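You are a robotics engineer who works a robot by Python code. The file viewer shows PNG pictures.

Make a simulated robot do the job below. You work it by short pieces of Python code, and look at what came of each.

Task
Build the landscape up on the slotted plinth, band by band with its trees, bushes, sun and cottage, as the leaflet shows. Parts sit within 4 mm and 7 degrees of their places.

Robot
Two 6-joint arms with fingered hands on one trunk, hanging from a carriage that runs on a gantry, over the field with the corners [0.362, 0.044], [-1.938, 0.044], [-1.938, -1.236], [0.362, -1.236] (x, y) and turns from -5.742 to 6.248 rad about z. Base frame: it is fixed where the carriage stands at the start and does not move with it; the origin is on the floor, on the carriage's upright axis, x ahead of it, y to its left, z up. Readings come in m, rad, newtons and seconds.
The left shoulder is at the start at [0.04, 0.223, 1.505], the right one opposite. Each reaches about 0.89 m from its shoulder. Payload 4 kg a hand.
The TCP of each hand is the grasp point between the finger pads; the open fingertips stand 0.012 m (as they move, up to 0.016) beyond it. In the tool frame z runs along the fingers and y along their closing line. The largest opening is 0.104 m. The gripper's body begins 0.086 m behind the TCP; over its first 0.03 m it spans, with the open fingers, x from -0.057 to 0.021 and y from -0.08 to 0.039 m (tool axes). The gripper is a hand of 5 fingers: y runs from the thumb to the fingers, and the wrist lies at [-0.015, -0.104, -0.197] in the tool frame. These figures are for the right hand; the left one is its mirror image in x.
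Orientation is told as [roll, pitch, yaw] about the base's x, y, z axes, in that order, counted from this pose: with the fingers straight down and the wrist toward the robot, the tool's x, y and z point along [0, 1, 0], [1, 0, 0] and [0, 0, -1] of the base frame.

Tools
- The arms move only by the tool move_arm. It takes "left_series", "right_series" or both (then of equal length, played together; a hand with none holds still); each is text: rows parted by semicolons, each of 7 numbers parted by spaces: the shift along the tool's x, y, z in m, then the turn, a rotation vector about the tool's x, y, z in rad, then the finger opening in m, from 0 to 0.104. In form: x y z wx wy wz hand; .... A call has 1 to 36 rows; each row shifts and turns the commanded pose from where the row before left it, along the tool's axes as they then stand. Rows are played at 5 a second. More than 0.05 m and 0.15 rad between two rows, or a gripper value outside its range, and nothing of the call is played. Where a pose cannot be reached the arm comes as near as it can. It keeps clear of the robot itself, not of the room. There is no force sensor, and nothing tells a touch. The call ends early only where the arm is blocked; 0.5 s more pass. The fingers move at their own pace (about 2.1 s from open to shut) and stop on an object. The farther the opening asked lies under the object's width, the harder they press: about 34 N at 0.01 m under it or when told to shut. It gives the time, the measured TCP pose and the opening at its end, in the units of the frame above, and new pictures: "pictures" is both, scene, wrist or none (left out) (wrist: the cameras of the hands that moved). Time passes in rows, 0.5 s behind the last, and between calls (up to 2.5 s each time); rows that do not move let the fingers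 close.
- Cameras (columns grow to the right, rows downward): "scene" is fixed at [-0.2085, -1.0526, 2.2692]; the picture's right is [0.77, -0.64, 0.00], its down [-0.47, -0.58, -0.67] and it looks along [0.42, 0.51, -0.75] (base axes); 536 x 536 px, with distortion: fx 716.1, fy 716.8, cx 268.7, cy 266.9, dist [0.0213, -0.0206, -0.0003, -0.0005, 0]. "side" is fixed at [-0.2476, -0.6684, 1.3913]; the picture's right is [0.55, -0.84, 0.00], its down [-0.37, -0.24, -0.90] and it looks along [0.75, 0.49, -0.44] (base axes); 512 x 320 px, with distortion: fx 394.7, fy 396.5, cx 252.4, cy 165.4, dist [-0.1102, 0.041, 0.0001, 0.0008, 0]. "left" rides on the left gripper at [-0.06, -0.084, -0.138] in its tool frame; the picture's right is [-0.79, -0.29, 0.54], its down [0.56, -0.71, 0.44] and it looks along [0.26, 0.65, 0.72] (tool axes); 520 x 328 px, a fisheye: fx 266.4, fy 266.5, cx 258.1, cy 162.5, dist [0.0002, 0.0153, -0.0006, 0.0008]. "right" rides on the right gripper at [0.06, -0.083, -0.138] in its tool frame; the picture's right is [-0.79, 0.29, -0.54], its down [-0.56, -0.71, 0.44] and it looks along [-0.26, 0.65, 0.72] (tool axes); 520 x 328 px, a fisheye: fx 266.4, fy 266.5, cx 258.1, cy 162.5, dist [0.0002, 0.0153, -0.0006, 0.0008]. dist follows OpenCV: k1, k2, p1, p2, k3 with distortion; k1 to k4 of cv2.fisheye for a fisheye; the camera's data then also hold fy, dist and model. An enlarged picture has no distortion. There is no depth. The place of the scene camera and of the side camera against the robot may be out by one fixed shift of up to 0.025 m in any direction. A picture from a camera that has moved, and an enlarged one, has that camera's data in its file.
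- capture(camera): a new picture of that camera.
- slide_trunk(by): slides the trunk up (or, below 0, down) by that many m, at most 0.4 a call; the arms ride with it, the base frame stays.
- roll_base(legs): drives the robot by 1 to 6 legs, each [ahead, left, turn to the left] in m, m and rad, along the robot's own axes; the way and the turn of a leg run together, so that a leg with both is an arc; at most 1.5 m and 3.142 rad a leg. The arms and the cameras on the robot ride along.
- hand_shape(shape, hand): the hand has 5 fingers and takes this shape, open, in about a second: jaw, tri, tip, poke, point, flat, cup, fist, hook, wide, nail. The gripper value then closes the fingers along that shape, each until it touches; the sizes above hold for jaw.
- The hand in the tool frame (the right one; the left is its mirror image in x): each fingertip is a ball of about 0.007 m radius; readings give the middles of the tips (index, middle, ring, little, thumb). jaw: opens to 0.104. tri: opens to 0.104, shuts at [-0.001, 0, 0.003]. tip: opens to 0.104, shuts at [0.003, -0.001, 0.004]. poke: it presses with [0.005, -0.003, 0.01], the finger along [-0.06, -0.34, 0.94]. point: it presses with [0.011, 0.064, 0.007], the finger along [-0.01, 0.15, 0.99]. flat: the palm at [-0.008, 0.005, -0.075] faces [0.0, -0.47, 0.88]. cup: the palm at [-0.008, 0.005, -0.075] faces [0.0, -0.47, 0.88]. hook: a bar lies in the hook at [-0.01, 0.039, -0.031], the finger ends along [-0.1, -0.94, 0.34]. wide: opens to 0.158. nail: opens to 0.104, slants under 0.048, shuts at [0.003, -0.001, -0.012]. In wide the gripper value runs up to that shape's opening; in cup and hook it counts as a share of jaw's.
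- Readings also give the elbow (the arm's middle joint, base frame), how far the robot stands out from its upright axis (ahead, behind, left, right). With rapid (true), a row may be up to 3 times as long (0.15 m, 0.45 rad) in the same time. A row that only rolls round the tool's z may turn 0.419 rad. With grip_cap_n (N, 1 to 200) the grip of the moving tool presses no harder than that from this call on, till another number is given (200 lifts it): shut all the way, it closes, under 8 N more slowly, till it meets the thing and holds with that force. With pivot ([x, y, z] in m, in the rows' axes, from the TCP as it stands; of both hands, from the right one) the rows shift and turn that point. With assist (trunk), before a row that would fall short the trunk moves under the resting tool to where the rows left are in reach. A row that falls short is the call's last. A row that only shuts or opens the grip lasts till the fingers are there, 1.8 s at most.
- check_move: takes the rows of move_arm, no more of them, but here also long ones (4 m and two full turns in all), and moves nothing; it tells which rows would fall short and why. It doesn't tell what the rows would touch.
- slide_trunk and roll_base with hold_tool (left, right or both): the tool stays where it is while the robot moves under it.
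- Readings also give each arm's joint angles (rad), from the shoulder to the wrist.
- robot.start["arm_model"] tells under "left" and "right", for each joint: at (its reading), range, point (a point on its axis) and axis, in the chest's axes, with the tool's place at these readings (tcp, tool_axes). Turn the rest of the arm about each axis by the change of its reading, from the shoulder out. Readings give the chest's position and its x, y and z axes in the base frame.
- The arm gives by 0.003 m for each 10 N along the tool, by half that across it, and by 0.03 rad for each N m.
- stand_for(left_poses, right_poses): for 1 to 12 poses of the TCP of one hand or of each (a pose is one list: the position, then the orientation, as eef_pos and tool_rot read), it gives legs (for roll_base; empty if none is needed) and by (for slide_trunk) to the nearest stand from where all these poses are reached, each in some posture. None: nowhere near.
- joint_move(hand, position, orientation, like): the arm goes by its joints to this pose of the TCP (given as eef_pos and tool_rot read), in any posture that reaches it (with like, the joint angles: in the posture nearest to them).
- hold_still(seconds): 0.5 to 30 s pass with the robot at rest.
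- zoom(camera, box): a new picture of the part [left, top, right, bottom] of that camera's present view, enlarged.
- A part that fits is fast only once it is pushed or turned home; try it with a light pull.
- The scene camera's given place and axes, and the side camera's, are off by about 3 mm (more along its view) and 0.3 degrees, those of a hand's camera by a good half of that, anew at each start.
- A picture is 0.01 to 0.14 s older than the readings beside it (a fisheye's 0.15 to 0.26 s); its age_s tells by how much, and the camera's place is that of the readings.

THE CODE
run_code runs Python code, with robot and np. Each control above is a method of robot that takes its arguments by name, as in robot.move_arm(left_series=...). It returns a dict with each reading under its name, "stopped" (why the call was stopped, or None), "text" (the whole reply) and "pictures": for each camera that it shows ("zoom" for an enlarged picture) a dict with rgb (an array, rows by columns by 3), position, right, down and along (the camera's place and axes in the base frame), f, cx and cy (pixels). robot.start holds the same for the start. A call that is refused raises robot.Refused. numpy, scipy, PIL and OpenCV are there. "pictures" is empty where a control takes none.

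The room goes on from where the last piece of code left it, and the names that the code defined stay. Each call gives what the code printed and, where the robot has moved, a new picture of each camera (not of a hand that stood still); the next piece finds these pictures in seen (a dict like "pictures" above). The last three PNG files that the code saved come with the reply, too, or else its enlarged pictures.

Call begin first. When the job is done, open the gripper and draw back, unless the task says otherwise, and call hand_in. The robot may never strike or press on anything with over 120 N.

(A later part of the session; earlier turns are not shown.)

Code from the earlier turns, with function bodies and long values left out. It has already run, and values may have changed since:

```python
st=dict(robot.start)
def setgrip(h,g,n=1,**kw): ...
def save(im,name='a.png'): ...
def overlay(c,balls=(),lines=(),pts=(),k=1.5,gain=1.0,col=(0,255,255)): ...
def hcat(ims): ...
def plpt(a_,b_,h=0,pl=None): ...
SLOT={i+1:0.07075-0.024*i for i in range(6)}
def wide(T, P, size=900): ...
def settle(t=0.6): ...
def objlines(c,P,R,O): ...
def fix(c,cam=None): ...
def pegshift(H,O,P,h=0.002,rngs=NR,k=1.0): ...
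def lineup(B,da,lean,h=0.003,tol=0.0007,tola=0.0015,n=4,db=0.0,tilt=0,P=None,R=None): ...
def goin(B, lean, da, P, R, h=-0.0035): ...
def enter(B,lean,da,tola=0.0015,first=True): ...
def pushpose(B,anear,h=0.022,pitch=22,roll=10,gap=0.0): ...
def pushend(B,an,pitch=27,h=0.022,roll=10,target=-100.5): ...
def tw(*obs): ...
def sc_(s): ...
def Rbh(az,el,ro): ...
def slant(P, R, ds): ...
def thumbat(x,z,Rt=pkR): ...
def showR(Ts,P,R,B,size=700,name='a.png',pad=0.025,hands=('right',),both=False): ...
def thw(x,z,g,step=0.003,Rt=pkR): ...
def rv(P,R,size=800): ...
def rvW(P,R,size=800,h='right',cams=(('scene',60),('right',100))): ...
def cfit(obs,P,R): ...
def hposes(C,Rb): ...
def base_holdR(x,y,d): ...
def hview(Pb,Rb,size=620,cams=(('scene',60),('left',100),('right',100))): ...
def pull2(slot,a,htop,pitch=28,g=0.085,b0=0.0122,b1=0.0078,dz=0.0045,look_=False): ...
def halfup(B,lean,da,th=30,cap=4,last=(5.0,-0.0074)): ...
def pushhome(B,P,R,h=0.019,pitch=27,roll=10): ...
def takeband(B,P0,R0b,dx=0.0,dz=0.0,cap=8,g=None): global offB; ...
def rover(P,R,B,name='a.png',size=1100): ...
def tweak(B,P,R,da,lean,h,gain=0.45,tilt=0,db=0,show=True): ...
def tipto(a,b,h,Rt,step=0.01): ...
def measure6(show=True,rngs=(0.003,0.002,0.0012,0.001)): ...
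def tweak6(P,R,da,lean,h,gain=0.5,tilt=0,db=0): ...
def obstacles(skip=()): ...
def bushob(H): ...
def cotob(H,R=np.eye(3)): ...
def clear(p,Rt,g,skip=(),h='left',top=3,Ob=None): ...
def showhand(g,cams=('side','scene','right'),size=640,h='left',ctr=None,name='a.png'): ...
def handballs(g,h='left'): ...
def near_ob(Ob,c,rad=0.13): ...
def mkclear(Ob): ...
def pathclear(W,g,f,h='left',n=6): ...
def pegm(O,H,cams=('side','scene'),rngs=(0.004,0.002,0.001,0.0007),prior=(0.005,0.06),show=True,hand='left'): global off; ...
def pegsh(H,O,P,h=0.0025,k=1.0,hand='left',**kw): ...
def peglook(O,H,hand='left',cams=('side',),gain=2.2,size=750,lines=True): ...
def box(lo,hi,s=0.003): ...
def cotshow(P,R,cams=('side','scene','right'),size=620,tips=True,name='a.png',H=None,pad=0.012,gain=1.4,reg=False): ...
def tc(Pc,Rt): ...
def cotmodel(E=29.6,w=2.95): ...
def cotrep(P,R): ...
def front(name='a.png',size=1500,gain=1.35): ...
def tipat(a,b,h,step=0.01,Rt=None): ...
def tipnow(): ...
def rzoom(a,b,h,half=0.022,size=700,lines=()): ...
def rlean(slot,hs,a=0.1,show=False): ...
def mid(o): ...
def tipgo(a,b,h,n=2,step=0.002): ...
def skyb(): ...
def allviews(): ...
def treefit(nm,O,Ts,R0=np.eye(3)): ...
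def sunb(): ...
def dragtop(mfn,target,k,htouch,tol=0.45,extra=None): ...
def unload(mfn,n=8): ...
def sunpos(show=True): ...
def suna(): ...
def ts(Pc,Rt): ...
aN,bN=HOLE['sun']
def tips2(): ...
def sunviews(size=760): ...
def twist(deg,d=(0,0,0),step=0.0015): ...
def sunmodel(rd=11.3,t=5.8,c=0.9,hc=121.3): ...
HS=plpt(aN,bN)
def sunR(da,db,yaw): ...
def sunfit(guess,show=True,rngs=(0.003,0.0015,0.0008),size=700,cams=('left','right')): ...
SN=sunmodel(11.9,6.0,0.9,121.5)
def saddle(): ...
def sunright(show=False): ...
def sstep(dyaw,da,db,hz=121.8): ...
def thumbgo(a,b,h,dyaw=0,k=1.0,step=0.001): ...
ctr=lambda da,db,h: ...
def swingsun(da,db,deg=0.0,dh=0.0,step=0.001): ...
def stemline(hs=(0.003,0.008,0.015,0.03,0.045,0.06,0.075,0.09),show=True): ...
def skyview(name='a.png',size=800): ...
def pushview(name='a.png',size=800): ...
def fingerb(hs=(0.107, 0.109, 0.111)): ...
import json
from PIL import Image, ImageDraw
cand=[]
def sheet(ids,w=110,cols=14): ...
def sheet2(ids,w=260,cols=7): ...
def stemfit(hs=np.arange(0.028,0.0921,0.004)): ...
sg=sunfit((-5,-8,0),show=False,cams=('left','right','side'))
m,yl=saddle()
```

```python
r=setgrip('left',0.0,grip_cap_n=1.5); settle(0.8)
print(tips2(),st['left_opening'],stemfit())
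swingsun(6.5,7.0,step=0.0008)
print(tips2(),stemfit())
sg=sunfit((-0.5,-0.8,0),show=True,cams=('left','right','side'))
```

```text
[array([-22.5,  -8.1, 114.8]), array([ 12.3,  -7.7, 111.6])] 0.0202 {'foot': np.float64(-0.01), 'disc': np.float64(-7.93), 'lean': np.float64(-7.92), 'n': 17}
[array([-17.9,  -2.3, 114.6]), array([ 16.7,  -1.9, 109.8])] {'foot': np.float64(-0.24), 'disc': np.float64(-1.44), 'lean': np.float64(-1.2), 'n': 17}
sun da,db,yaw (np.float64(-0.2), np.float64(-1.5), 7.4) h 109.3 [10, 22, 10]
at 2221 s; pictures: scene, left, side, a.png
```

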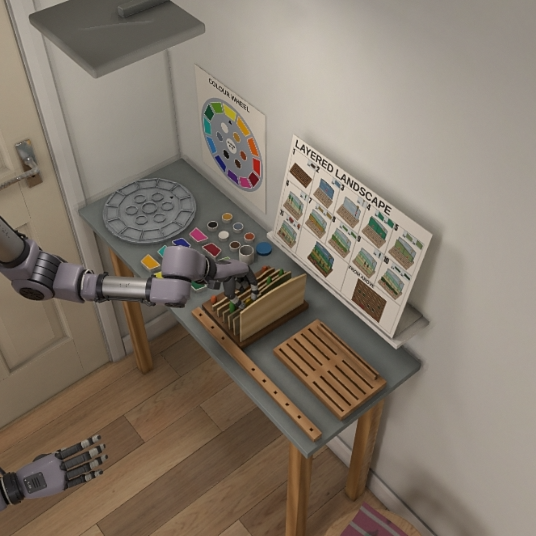

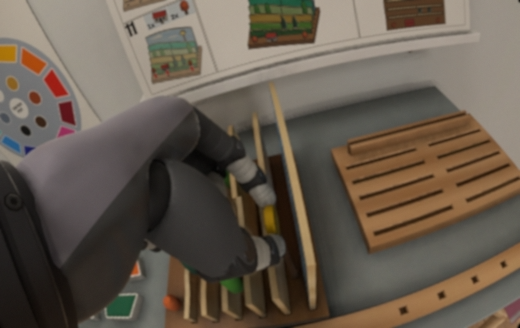

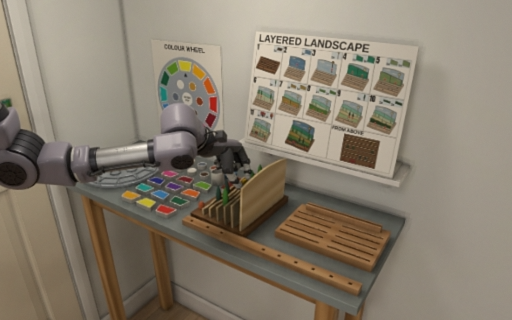

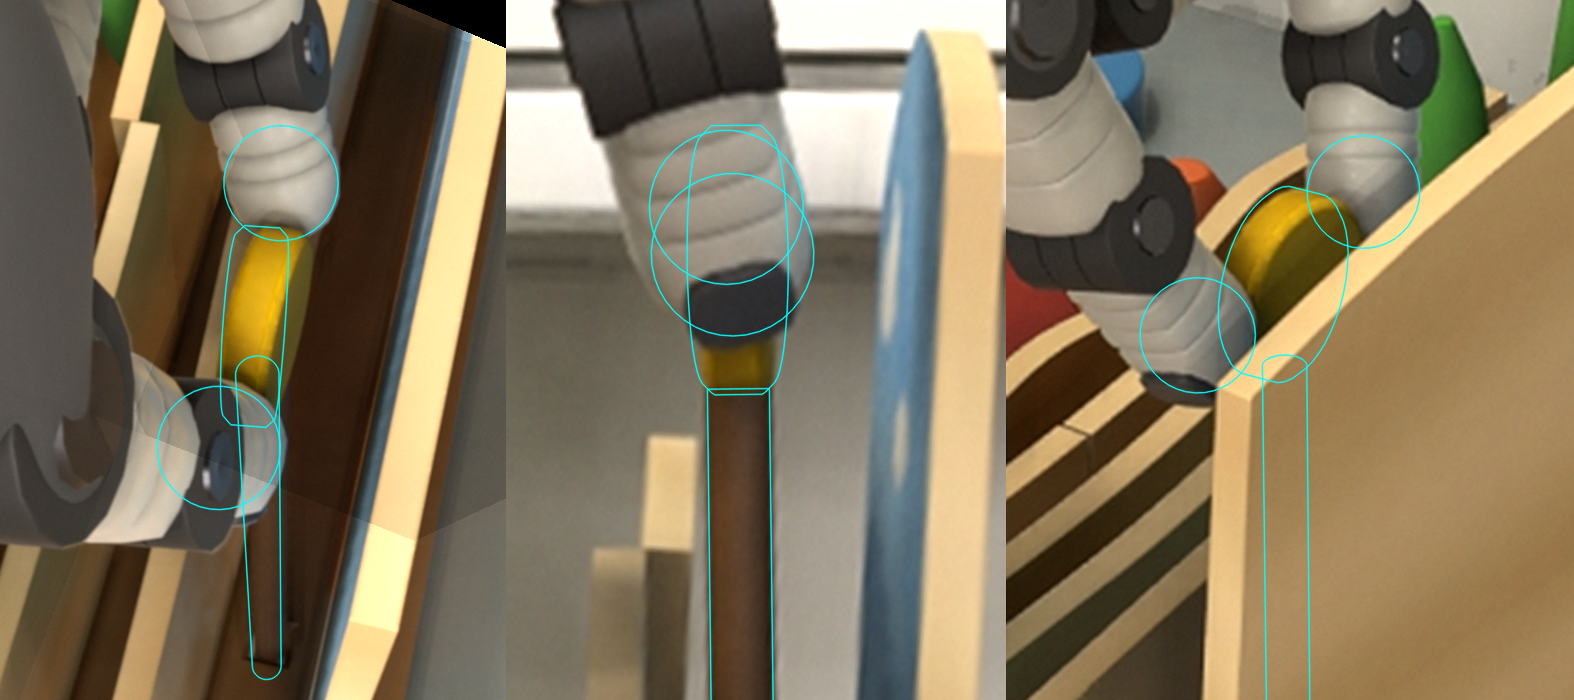

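```python
swingsun(2.2,3.0,step=0.0006); print(tips2(),stemfit())
swingsun(2.2,2.5,step=0.0006); print(tips2(),stemfit(),skyb())
sg=sunfit((4,4,0),show=True,cams=('left','right','side'))
```

```text
[array([-15.3,   0.8, 116. ]), array([ 19.2,   1.1, 110.3])] {'foot': np.float64(-0.44), 'disc': np.float64(1.63), 'lean': np.float64(2.08), 'n': 17}
[array([-12.8,   3.3, 116.3]), array([ 21.6,   3.8, 110. ])] {'foot': np.float64(-0.67), 'disc': np.float64(3.56), 'lean': np.float64(4.22), 'n': 17} 5.8
sun da,db,yaw (np.float64(4.1), np.float64(3.4), 0.8) h 109.1 [14, 22, 11]
at 2226 s; pictures: scene, left, side, a.png
```

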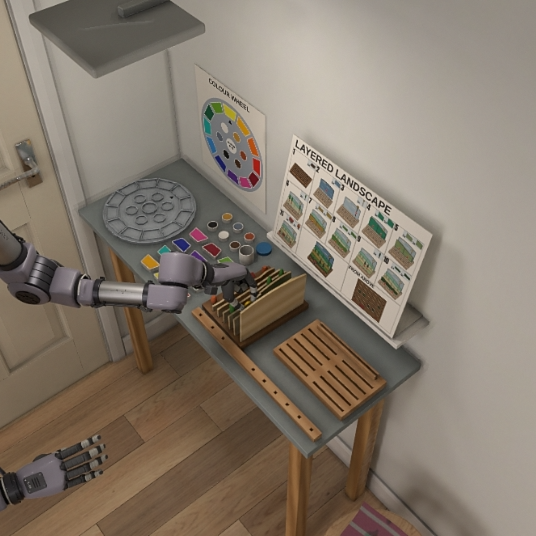

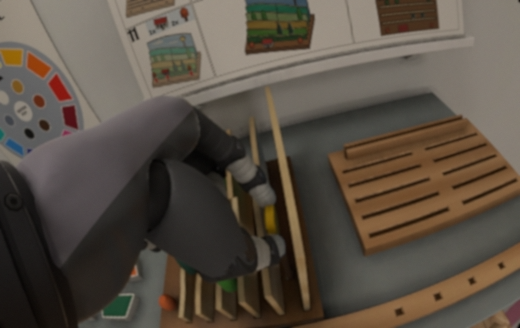

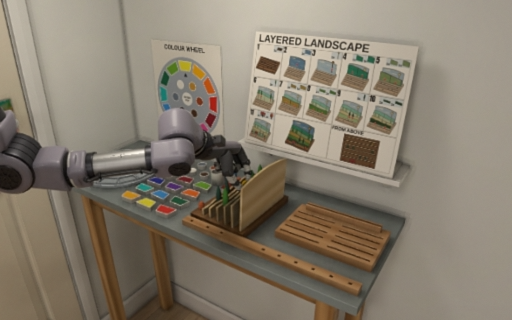

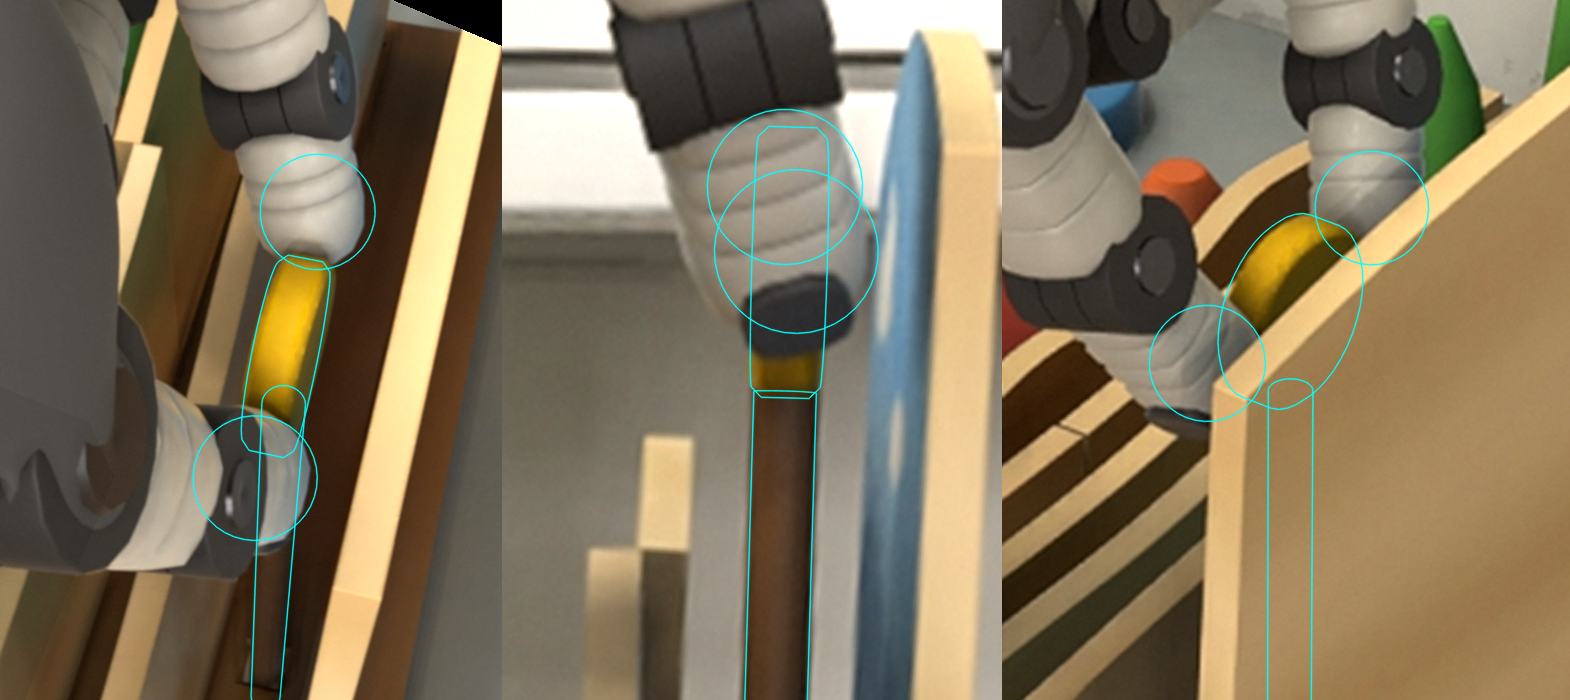

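```python
swingsun(-4.6,-4.0,dh=-0.2,step=0.0006); f=stemfit(); print(tips2(),f,skyb())
sg=sunfit((-0.6,-0.6,0),show=True,cams=('left','right','side'))
```

```text
[array([-17.7,  -0.8, 114.8]), array([ 16.9,  -0.4, 109.9])] {'foot': np.float64(-0.49), 'disc': np.float64(-0.75), 'lean': np.float64(-0.26), 'n': 17} 5.9
sun da,db,yaw (np.float64(-0.7), np.float64(-0.8), 4.7) h 109.2 [12, 21, 12]
at 2229 s; pictures: scene, left, side, a.png
```

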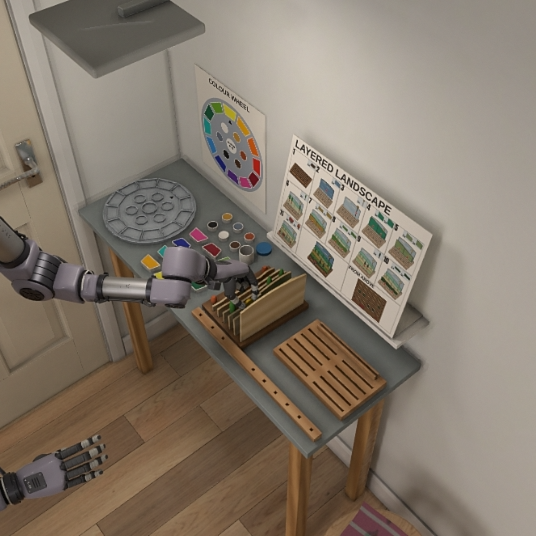

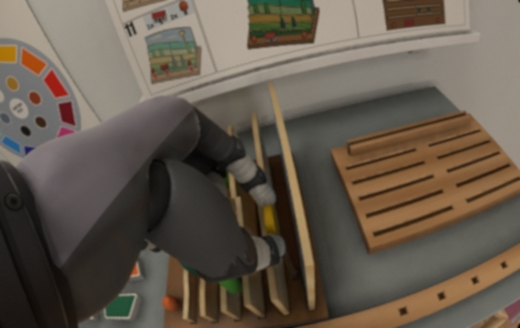

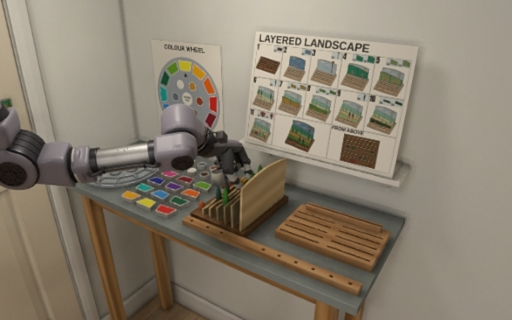

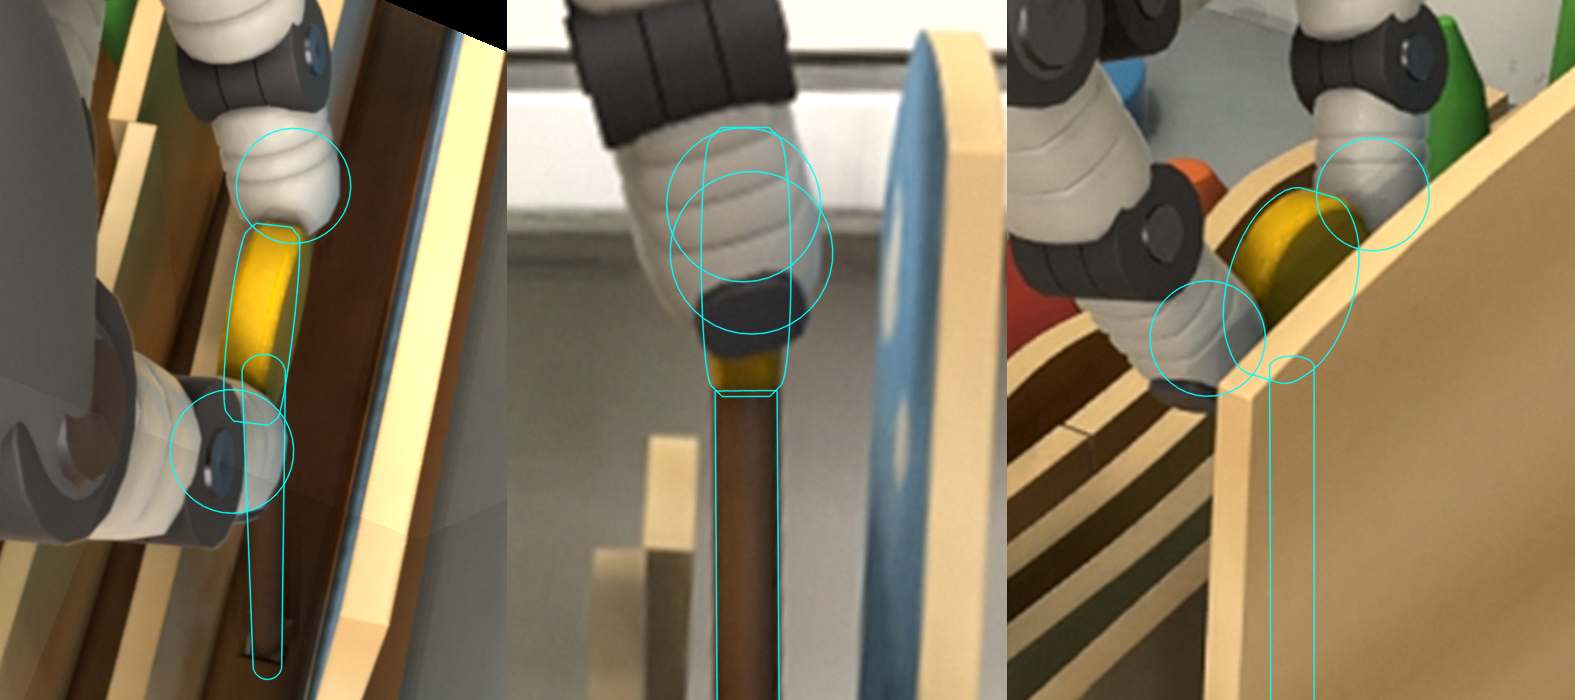

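```python
settle(1.5)
for g in (0.0235,0.0268,0.0301,0.0335):
    r=setgrip('left',g); settle(2.0); f=stemfit(); print(g,tips2(),st['left_opening'],f,skyb())
    if abs(f['lean'])>1.5: break
sg=sunfit((-0.6,f['disc'],0),show=True,cams=('left','right','side'))
```

```text
0.0235 [array([-19.4,  -0.9, 113.4]), array([ 18.5,   0.2, 108.4])] 0.0234 {'foot': np.float64(-0.48), 'disc': np.float64(-0.53), 'lean': np.float64(-0.05), 'n': 17} 6.0
0.0268 [array([-21.1,  -0.8, 114. ]), array([ 20.8,   1.3, 108.4])] 0.0267 {'foot': np.float64(-0.03), 'disc': np.float64(-7.74), 'lean': np.float64(-7.71), 'n': 17} 6.0
sun da,db,yaw (np.float64(-4.6), np.float64(-7.7), 8.8) h 108.7 [12, 22, 19]
at 2235 s; pictures: scene, left, side, a.png
```

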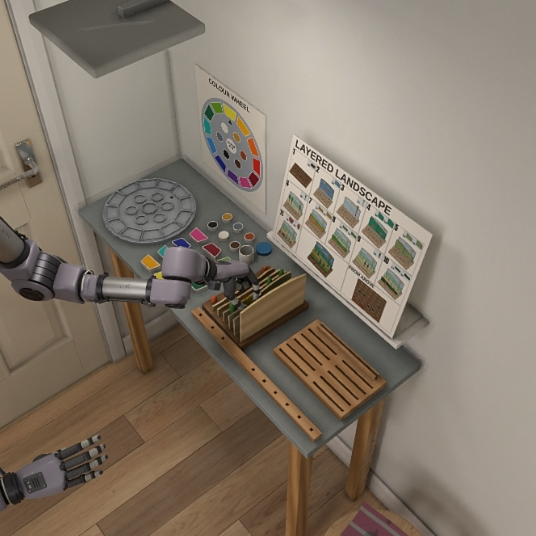

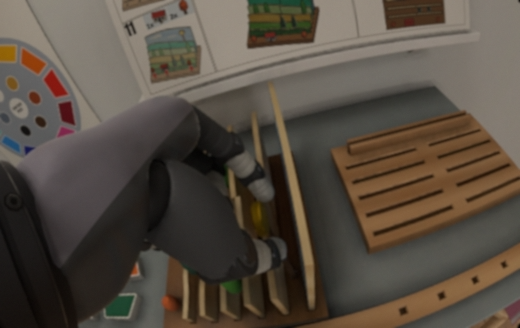

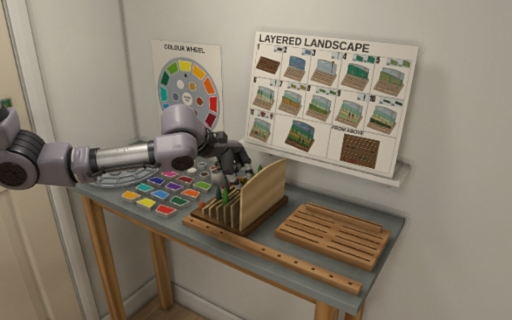

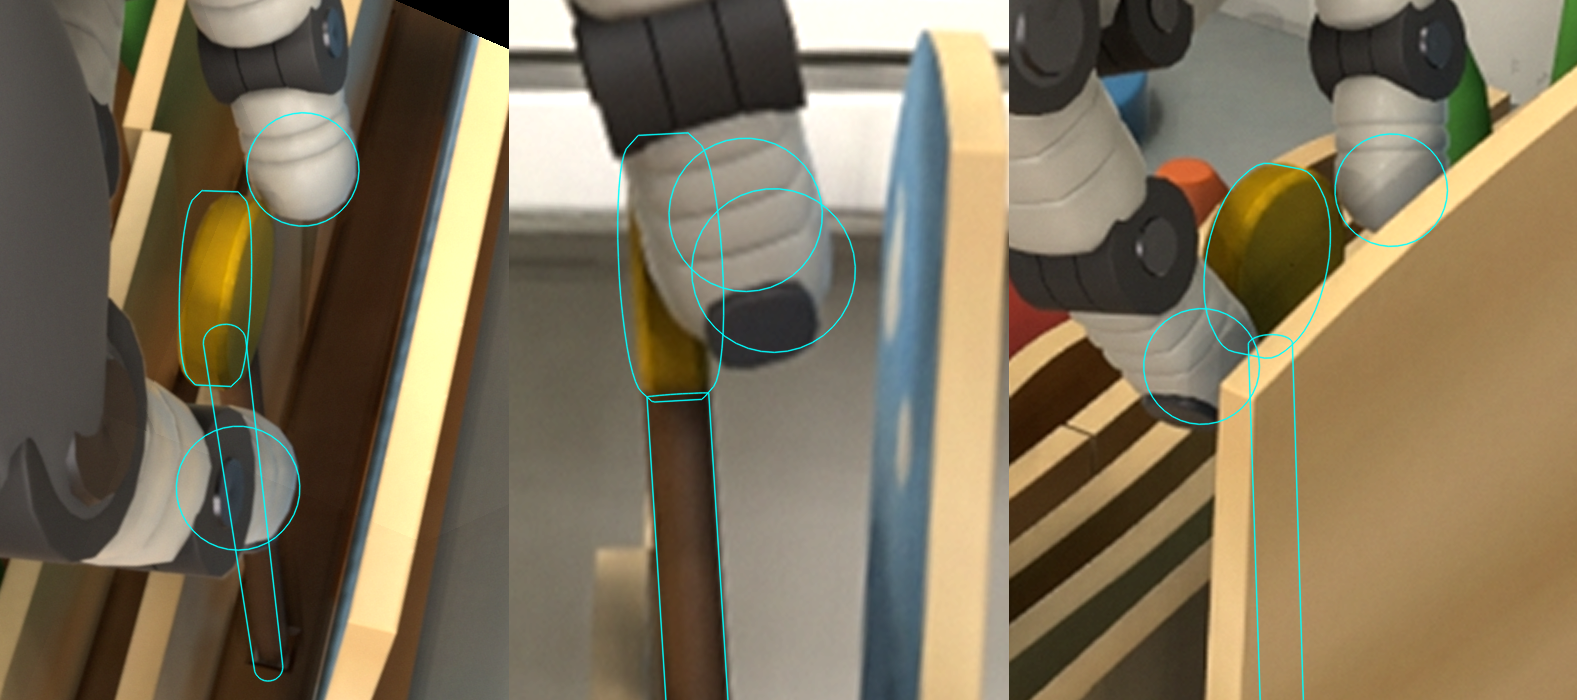

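```python
def oldcrop(n,pts,pad=0.02,size=600):
    j=json.load(open('pics/%03d_zoom.json'%n));im=np.array(Image.open('pics/%03d_zoom.png'%n).convert('RGB'))
    c=dict(j,rgb=im)
    for k in('position','right','down','along'): c[k]=np.array(c[k])
    return c
print([ (c[0],float(c[1]),c[2].tolist()) for c in cand if 940<c[0]<1110])
ims=[]
for n in (1086,1267,1997,2670):
    c=oldcrop(n,None);G=np.array([plpt(aN,bN+d,h_) for d in(-0.02,0.022) for h_ in(-0.005,0.132)])
    W=wide([c],G,900);L_=[(np.array([plpt(aN,bN+d,-0.0),plpt(aN,bN+d,0.1)]),(0,255,255)) for d in(-0.0029,0.0029)]+[(np.array([plpt(0.1,SLOT[1],0),plpt(0.1,SLOT[1],0.119)]),(255,0,255))]
    ims.append(overlay(W,lines=L_,k=1,gain=1.6))
save(hcat(ims))
```

```text
[(946, 3.1, [726.0, 548.0, 570.0]), (947, 3.0, [726.0, 548.0, 570.0]), (951, 2.2, [591.0, 57.0, 61.0]), (952, 1.6, [726.0, 548.0, 570.0]), (958, 3.7, [674.0, 931.0, 1448.0]), (959, 3.1, [726.0, 548.0, 570.0]), (964, 2.4, [591.0, 57.0, 61.0]), (974, 3.7, [674.0, 931.0, 1448.0]), (975, 3.1, [726.0, 548.0, 570.0]), (978, 8.2, [90.0, -91.0, 155.0]), (980, 2.4, [591.0, 57.0, 61.0]), (989, 3.7, [674.0, 931.0, 1448.0]), (990, 3.1, [726.0, 548.0, 570.0]), (993, 5.8, [92.0, -151.0, 188.0]), (995, 2.4, [591.0, 57.0, 61.0]), (1073, 2.9, [577.0, 45.0, 81.0]), (1074, 2.9, [577.0, 45.0, 81.0]), (1086, 2.7, [577.0, 45.0, 81.0]), (1087, 2.7, [577.0, 45.0, 81.0]), (1088, 2.8, [577.0, 45.0, 81.0]), (1089, 2.8, [577.0, 45.0, 81.0]), (1102, 2.7, [577.0, 45.0, 81.0]), (1103, 2.7, [577.0, 45.0, 81.0]), (1104, 2.8, [577.0, 45.0, 81.0]), (1105, 2.8, [577.0, 45.0, 81.0])]
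Traceback (most recent call last):
  File "code457", line 11, in <module>
    W=wide([c],G,900);L_=[(np.array([plpt(aN,bN+d,-0.0),plpt(aN,bN+d,0.1)]),(0,255,255)) for d in(-0.0029,0.0029)]+[(np.array([plpt(0.1,SLOT[1],0),plpt(0.1,SLOT[1],0.119)]),(255,0,255))]
  File "code79", line 81, in wide
    return dict(rgb=mosaic(T,o+z,x,y,ur,vr,res),position=o,right=x,down=y,along=z,f=1/res,cx=-ur[0]/res,cy=-vr[0]/res,fixed=True,cam=T[0]['cam'])
                                                                                                                                     ~~~~^^^^^^^
KeyError: 'cam'
at 2235 s; pictures: none, as the robot has not moved
```

```python
ims=[]
for n in (995,1073,1086,1267,1997,2670):
    c=oldcrop(n,None);c['cam']='right';c=fix(c);G=np.array([plpt(aN,bN+d,h_) for d in(-0.02,0.022) for h_ in(-0.005,0.132)])
    W=wide([c],G,950);L_=[(np.array([plpt(aN,bN+d,-0.0),plpt(aN,bN+d,0.1)]),(0,255,255)) for d in(-0.0029,0.0029)]+[(np.array([plpt(0.1,SLOT[1],0),plpt(0.1,SLOT[1],0.119)]),(255,0,255))]
    ims.append(overlay(W,lines=L_,k=1,gain=1.6))
save(hcat(ims))
ims=[]
for n,cam in ((975,'side'),(990,'side'),(989,'scene')):
    c=oldcrop(n,None);c['cam']=cam;c=fix(c);G=np.array([plpt(aN+e,bN+d,h_) for d in(-0.015,0.015) for e in(-0.02,0.04) for h_ in(0.09,0.13)])
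    W=wide([c],G,600);ims.append(overlay(W,lines=objlines(W,HS-[0,0,0.0125],sunR(0,0,0),SN),k=1,gain=1.4))
save(hcat(ims),'b.png')
```

```text
at 2235 s; pictures: b.png
```

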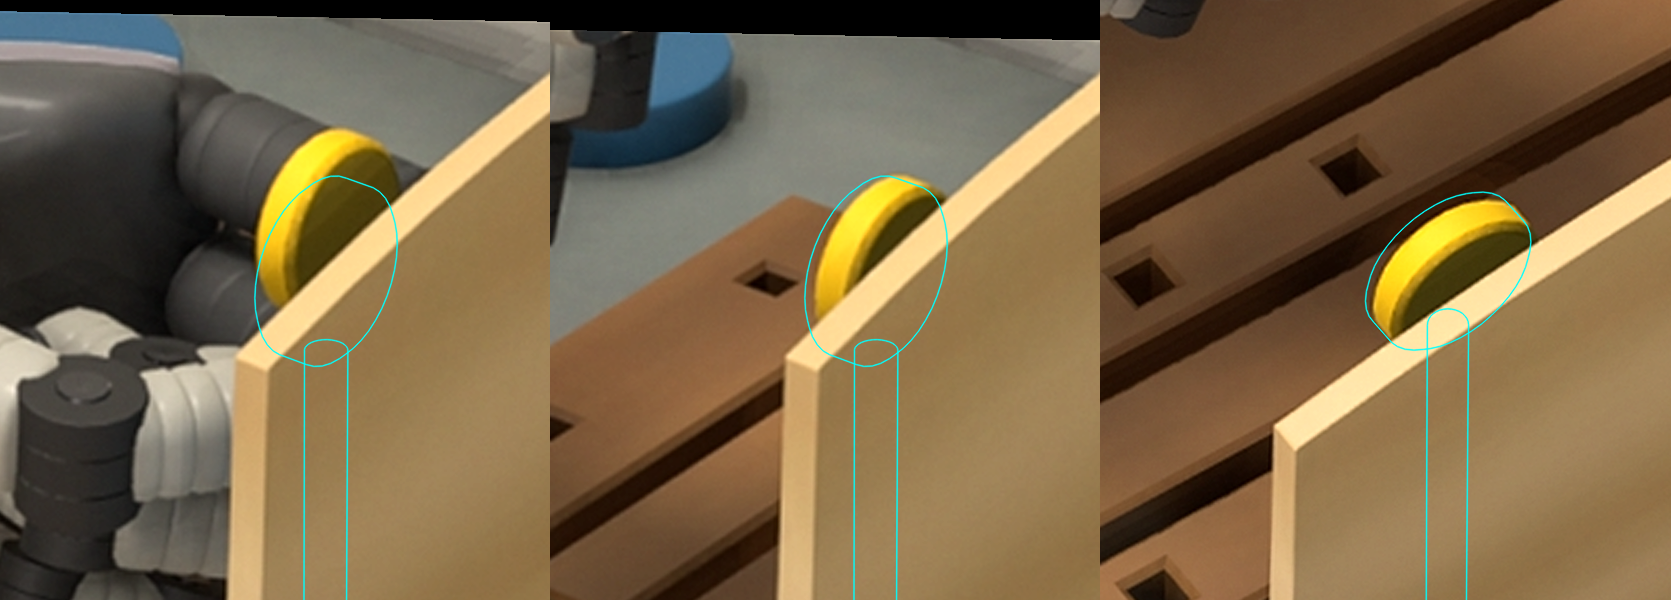

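View /workdir/runs/start0/a.png

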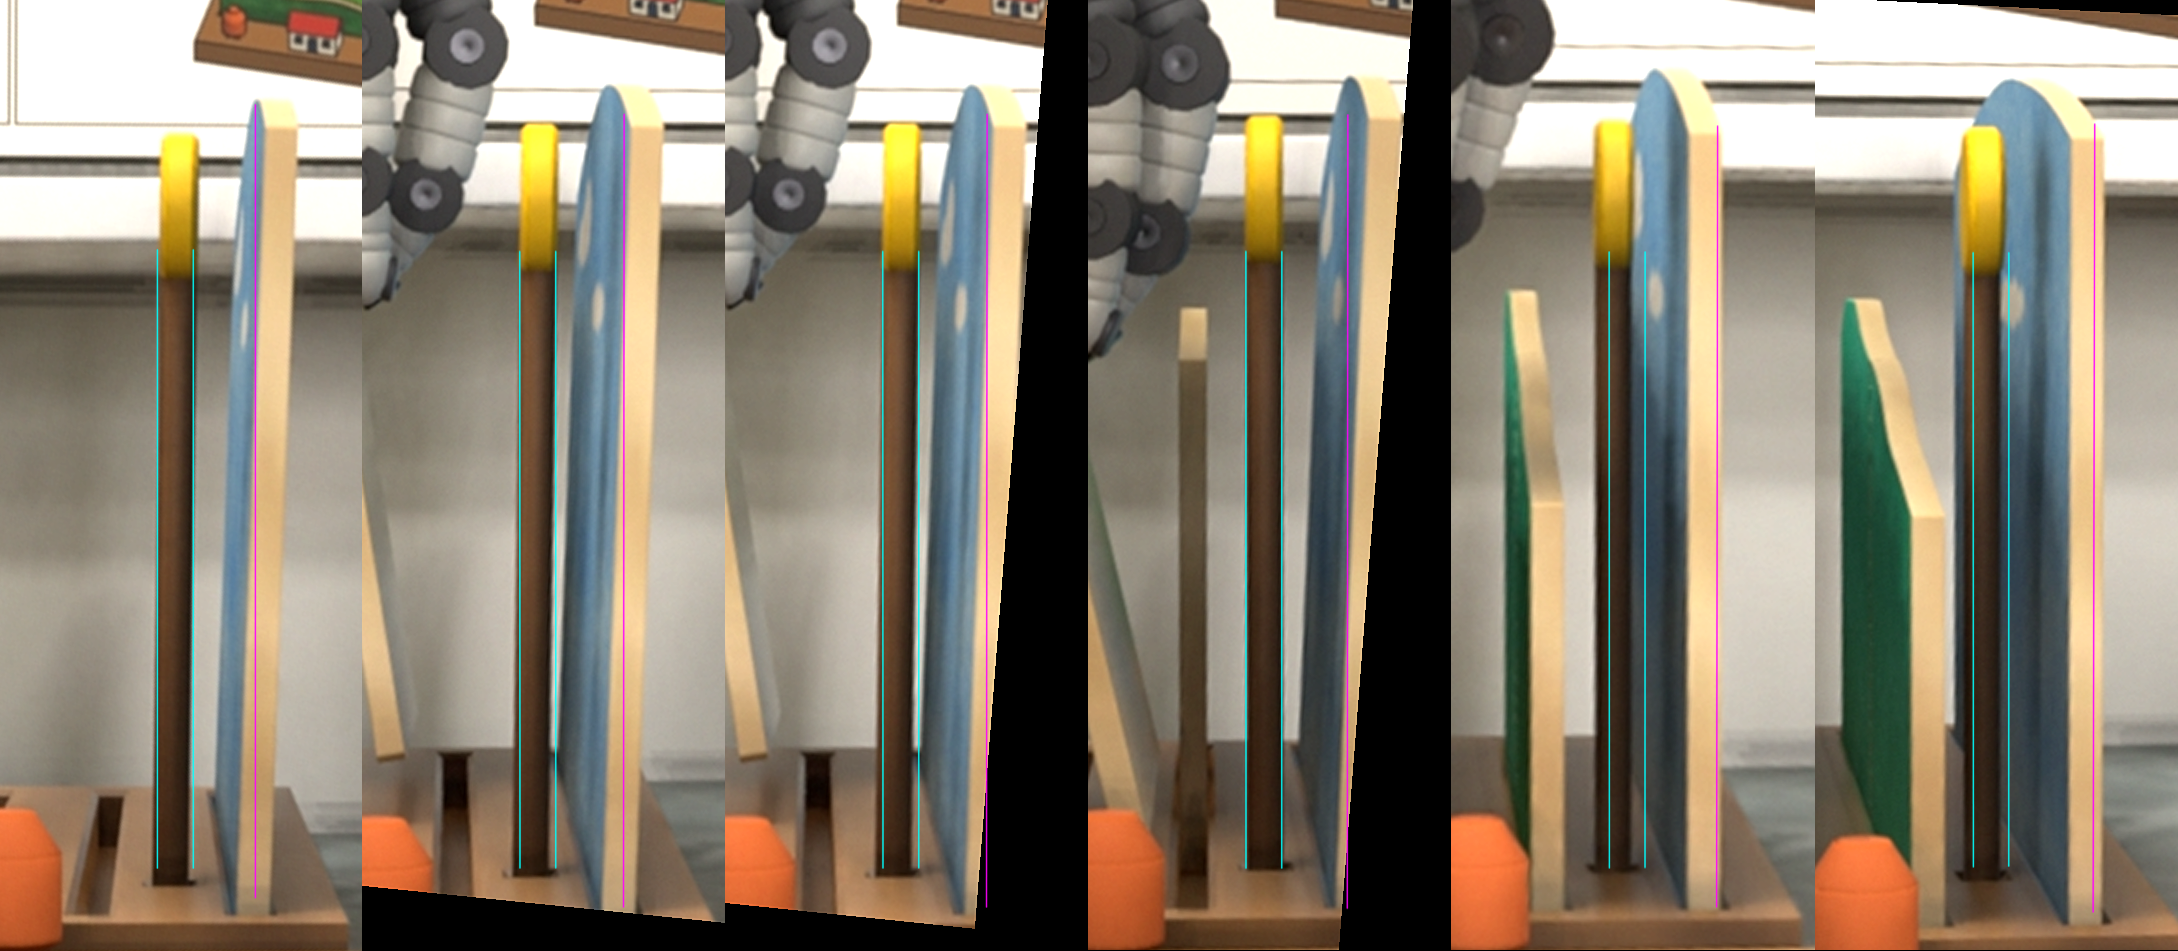

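```python
r=setgrip('left',0.037); settle(0.5)
sg=sunfit((-5,-7.7,0),show=False,cams=('left','right','side'))
m,yl=saddle();print(tips2(),m,yl,skyb(),stemfit())
twist(0,(0,-7.6,1.5),step=0.0015)
swingsun(sg[0]-m[0],0,step=0.001)
print(tips2(),saddle(),sunright(),skyb())
pushview(size=700)
```

```text
sun da,db,yaw (np.float64(-5.1), np.float64(-7.6), 0.8) h 108.6 [7, 29, 28]
[array([-26.8,  -1.2, 114.8]), array([ 24.4,   1.1, 108.7])] [ -1.2  -0.  111.8] 2.6 6.0 {'foot': np.float64(-0.02), 'disc': np.float64(-7.75), 'lean': np.float64(-7.73), 'n': 17}
[array([-32.1, -10.1, 115.5]), array([ 19.2,  -7.8, 110.7])] (array([ -6.5,  -9. , 113.1]), 2.6) [(-6.6, 5.8), (nan, nan)] 6.1
at 2241 s; pictures: scene, left, side, a.png
```

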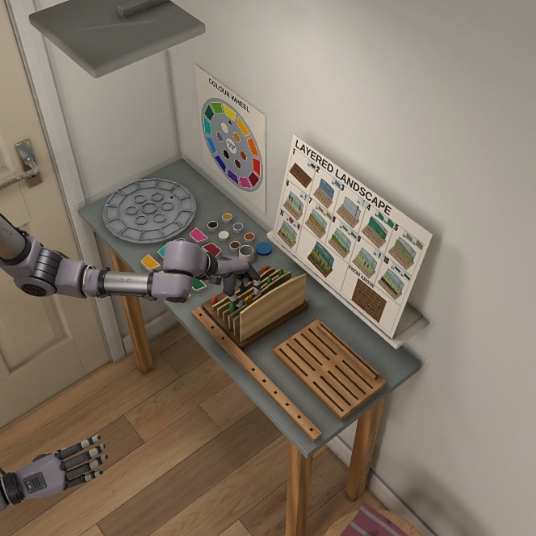

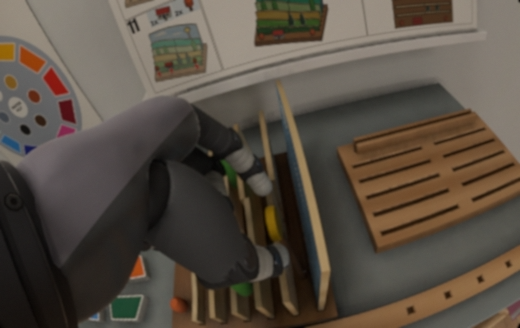

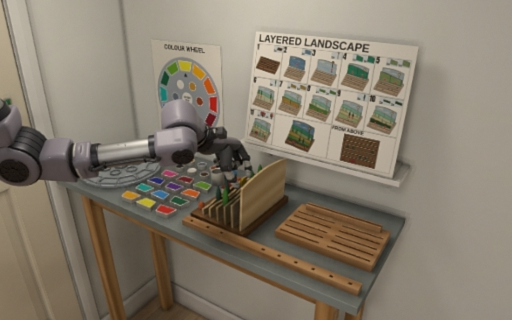

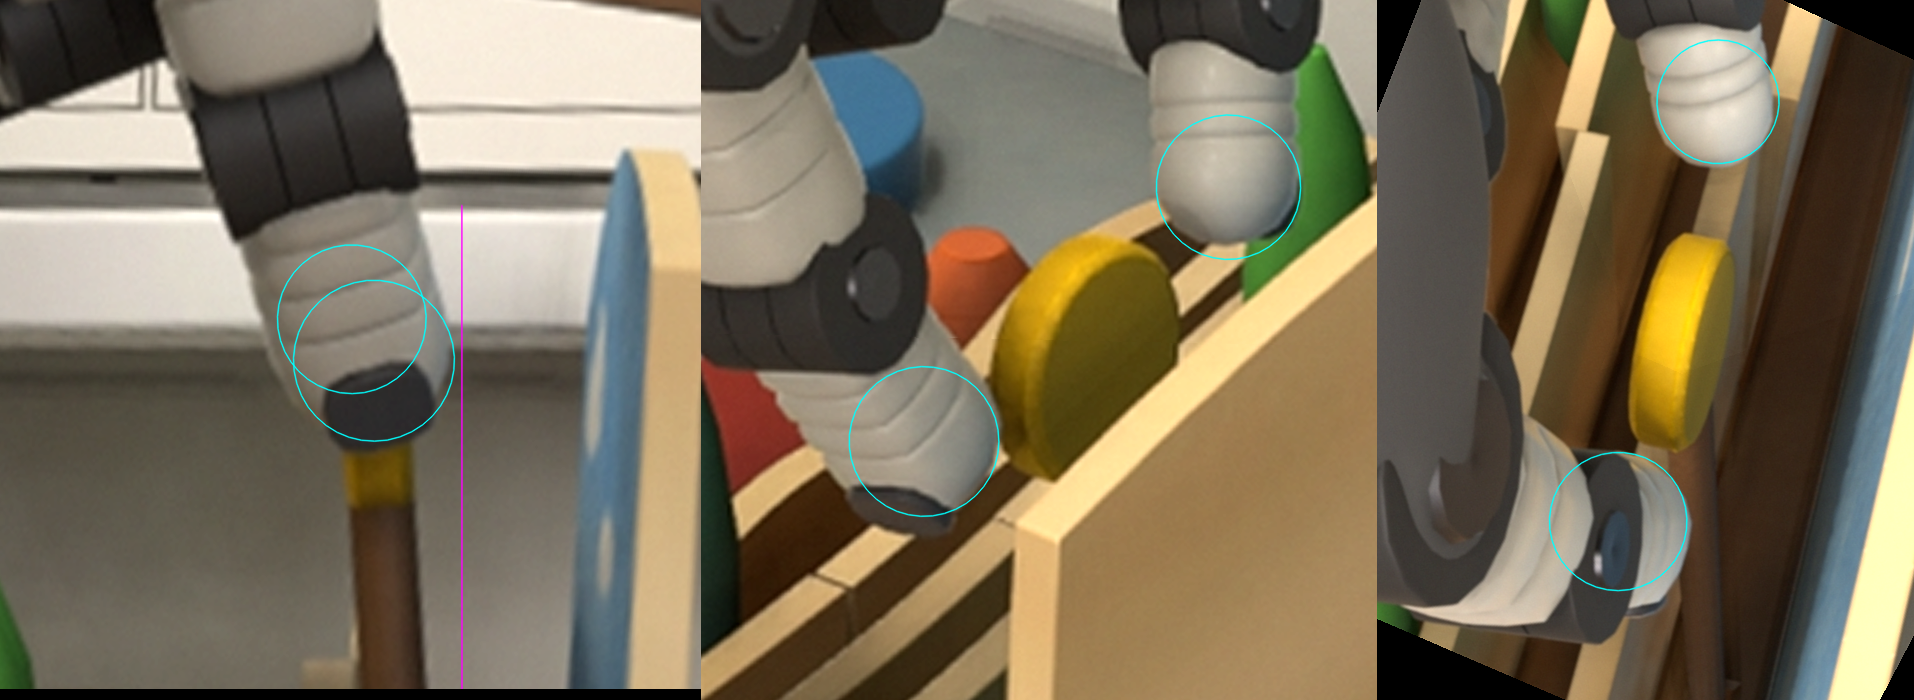

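```python
twist(0,(1.2,2.0,0),step=0.0007)
r=setgrip('left',0.027); settle(0.5)
print(tips2(),saddle(),sunright(),skyb())
pushview(size=700)
```

```text
[array([-24. ,  -7.9, 115.4]), array([ 16.8,  -6.3, 111.4])] (array([ -3.6,  -7.1, 113.4]), 2.2) [(-6.7, 5.9), (nan, nan)] 6.1
at 2244 s; pictures: scene, left, side, a.png
```

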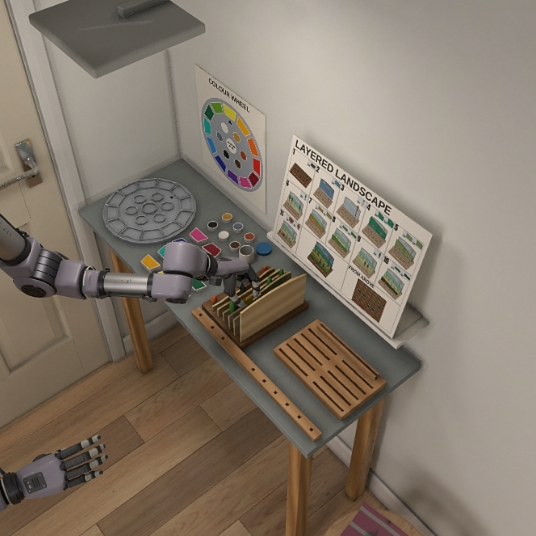

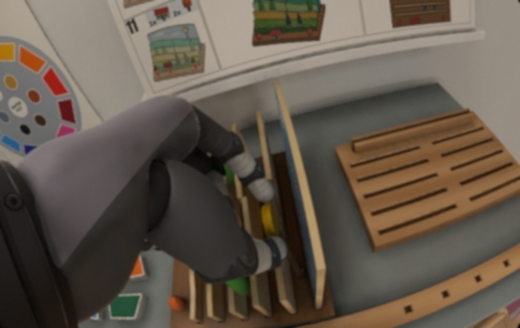

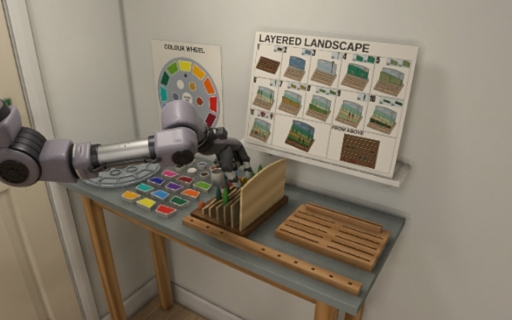

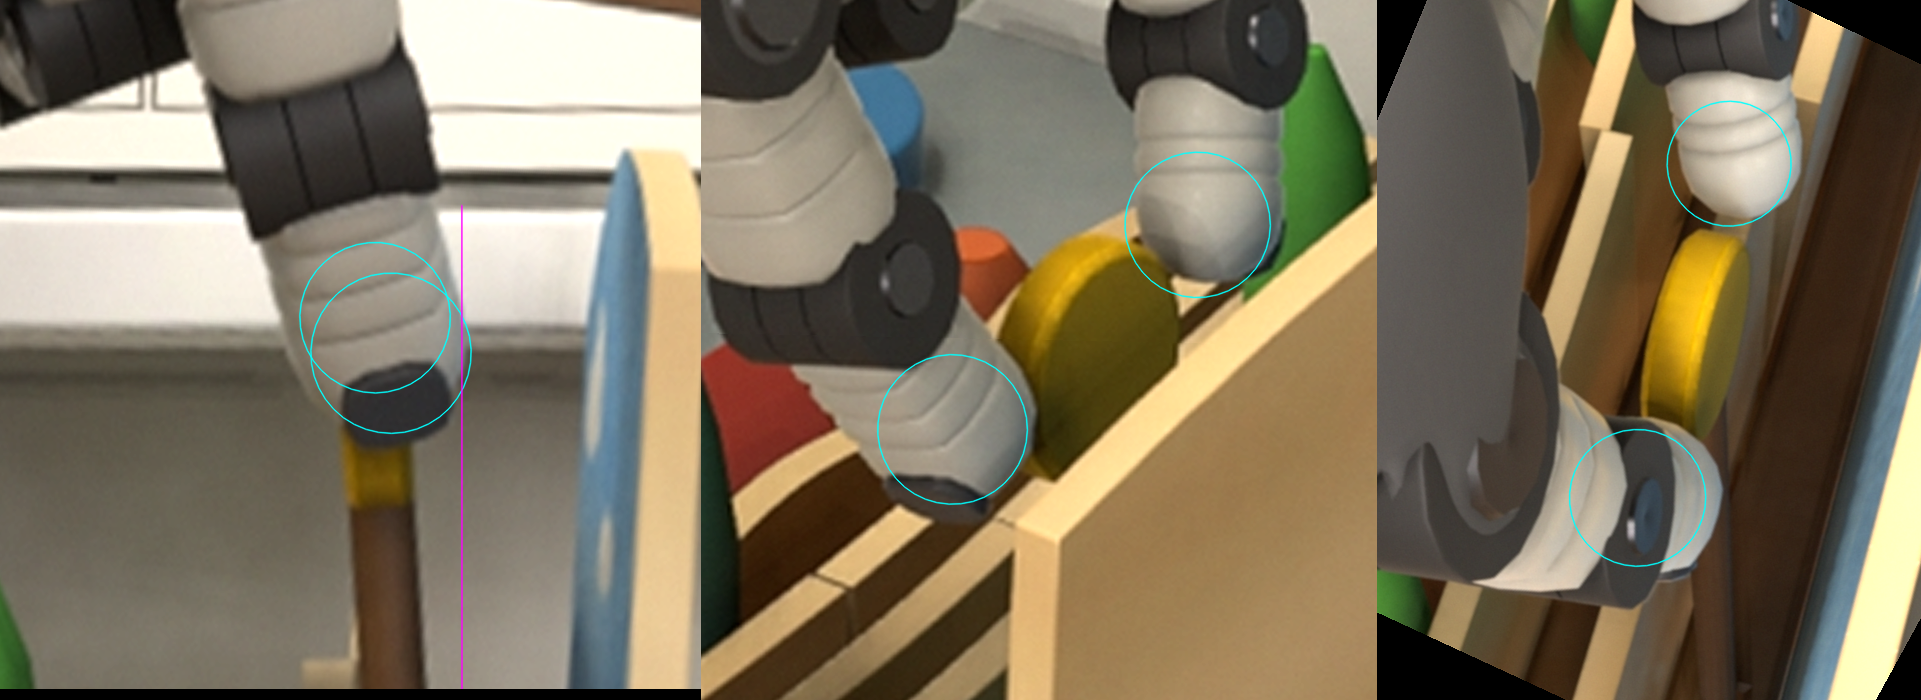

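```python
r=setgrip('left',0.0,grip_cap_n=1.2); settle(0.8)
print(tips2(),st['left_opening'],stemfit())
sg=sunfit((-4.5,-7.7,0),show=False,cams=('left','right','side'))
swingsun(-8.2-sg[0],0.3,step=0.0008)
print(tips2(),stemfit())
sg=sunfit((-8,-7.5,0),show=False,cams=('left','right','side'))
swingsun(-0.8-sg[0],6.8,step=0.0008)
print(tips2(),stemfit())
sg=sunfit((-0.8,-0.8,0),show=True,cams=('left','right','side'))
```

```text
[array([-21. ,  -6.7, 116.3]), array([ 13.7,  -6.8, 112.5])] 0.021 {'foot': np.float64(0.0), 'disc': np.float64(-7.78), 'lean': np.float64(-7.78), 'n': 17}
sun da,db,yaw (np.float64(-5.0), np.float64(-7.7), -0.8) h 108.6 [6, 26, 24]
[array([-24.7,  -6.3, 116.1]), array([ 10.2,  -6.4, 113.1])] {'foot': np.float64(-0.07), 'disc': np.float64(-6.87), 'lean': np.float64(-6.8), 'n': 17}
sun da,db,yaw (np.float64(-8.1), np.float64(-6.9), -2.4) h 108.9 [11, 27, 11]
[array([-17.5,  -0.7, 116.6]), array([ 16.4,  -0.7, 111.2])] {'foot': np.float64(-0.33), 'disc': np.float64(-0.42), 'lean': np.float64(-0.09), 'n': 17}
sun da,db,yaw (np.float64(-0.8), np.float64(-0.4), 4.5) h 109.1 [10, 22, 10]
at 2251 s; pictures: scene, left, side, a.png
```

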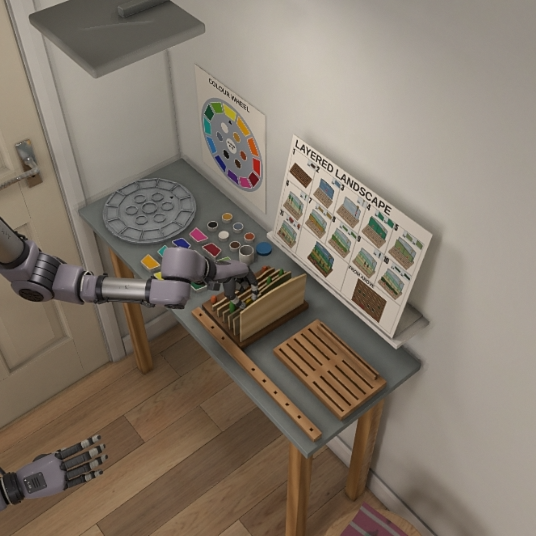

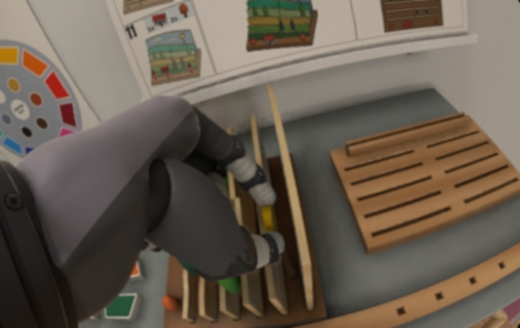

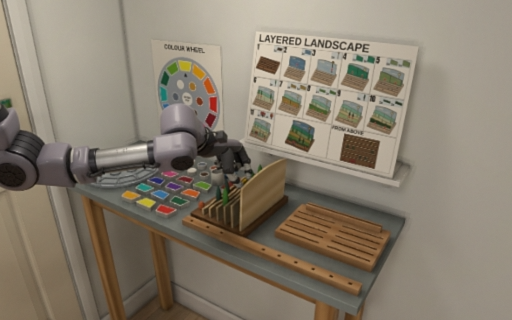

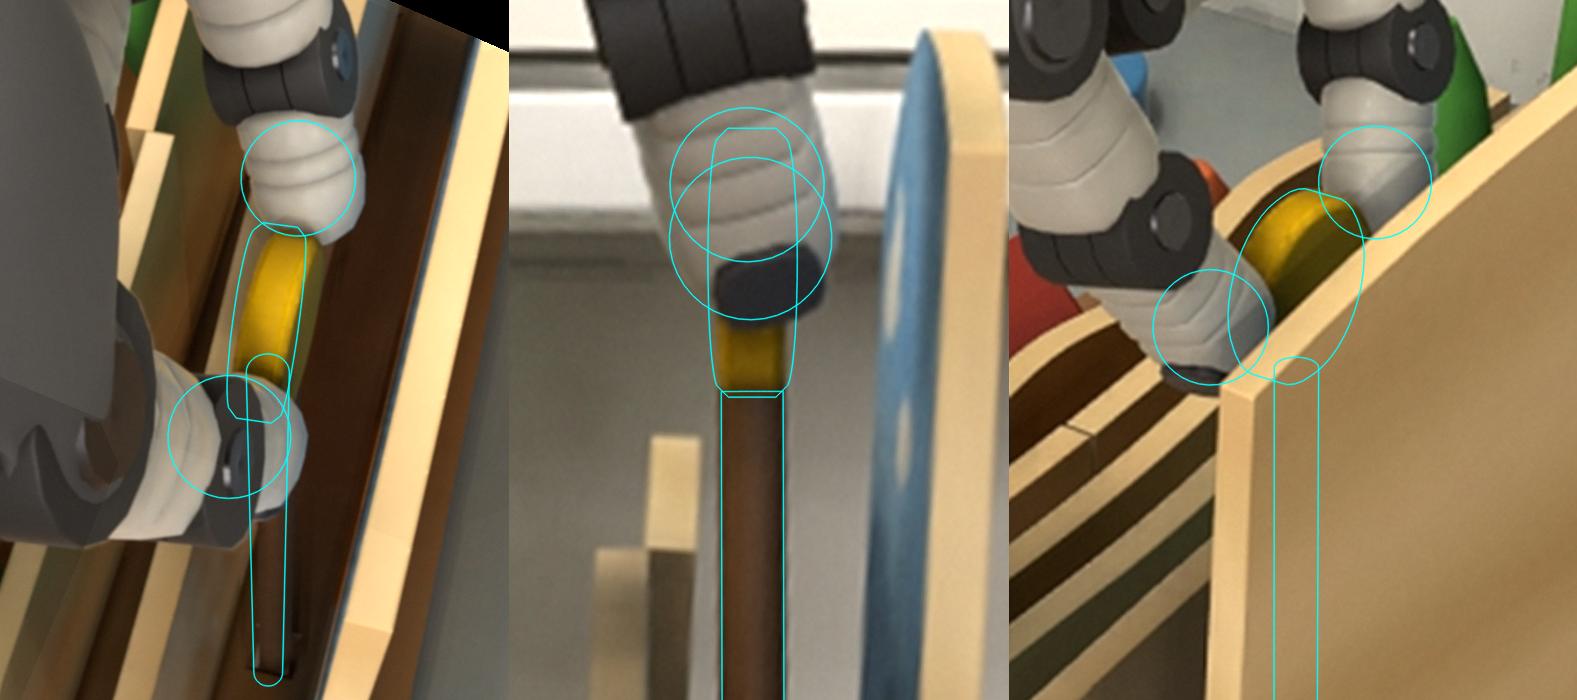

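```python
swingsun(2.2,2.1,step=0.0005)
print(tips2(),stemfit(),skyb())
sg=sunfit((1.5,1.7,0),show=True,cams=('left','right','side'))
```

```text
[array([-14.8,   3. , 116.6]), array([ 19.1,   3.1, 110.6])] {'foot': np.float64(-0.41), 'disc': np.float64(1.46), 'lean': np.float64(1.88), 'n': 17} 5.9
sun da,db,yaw (np.float64(1.8), np.float64(1.5), 6.6) h 109.1 [13, 23, 10]
at 2253 s; pictures: scene, side, a.png
```

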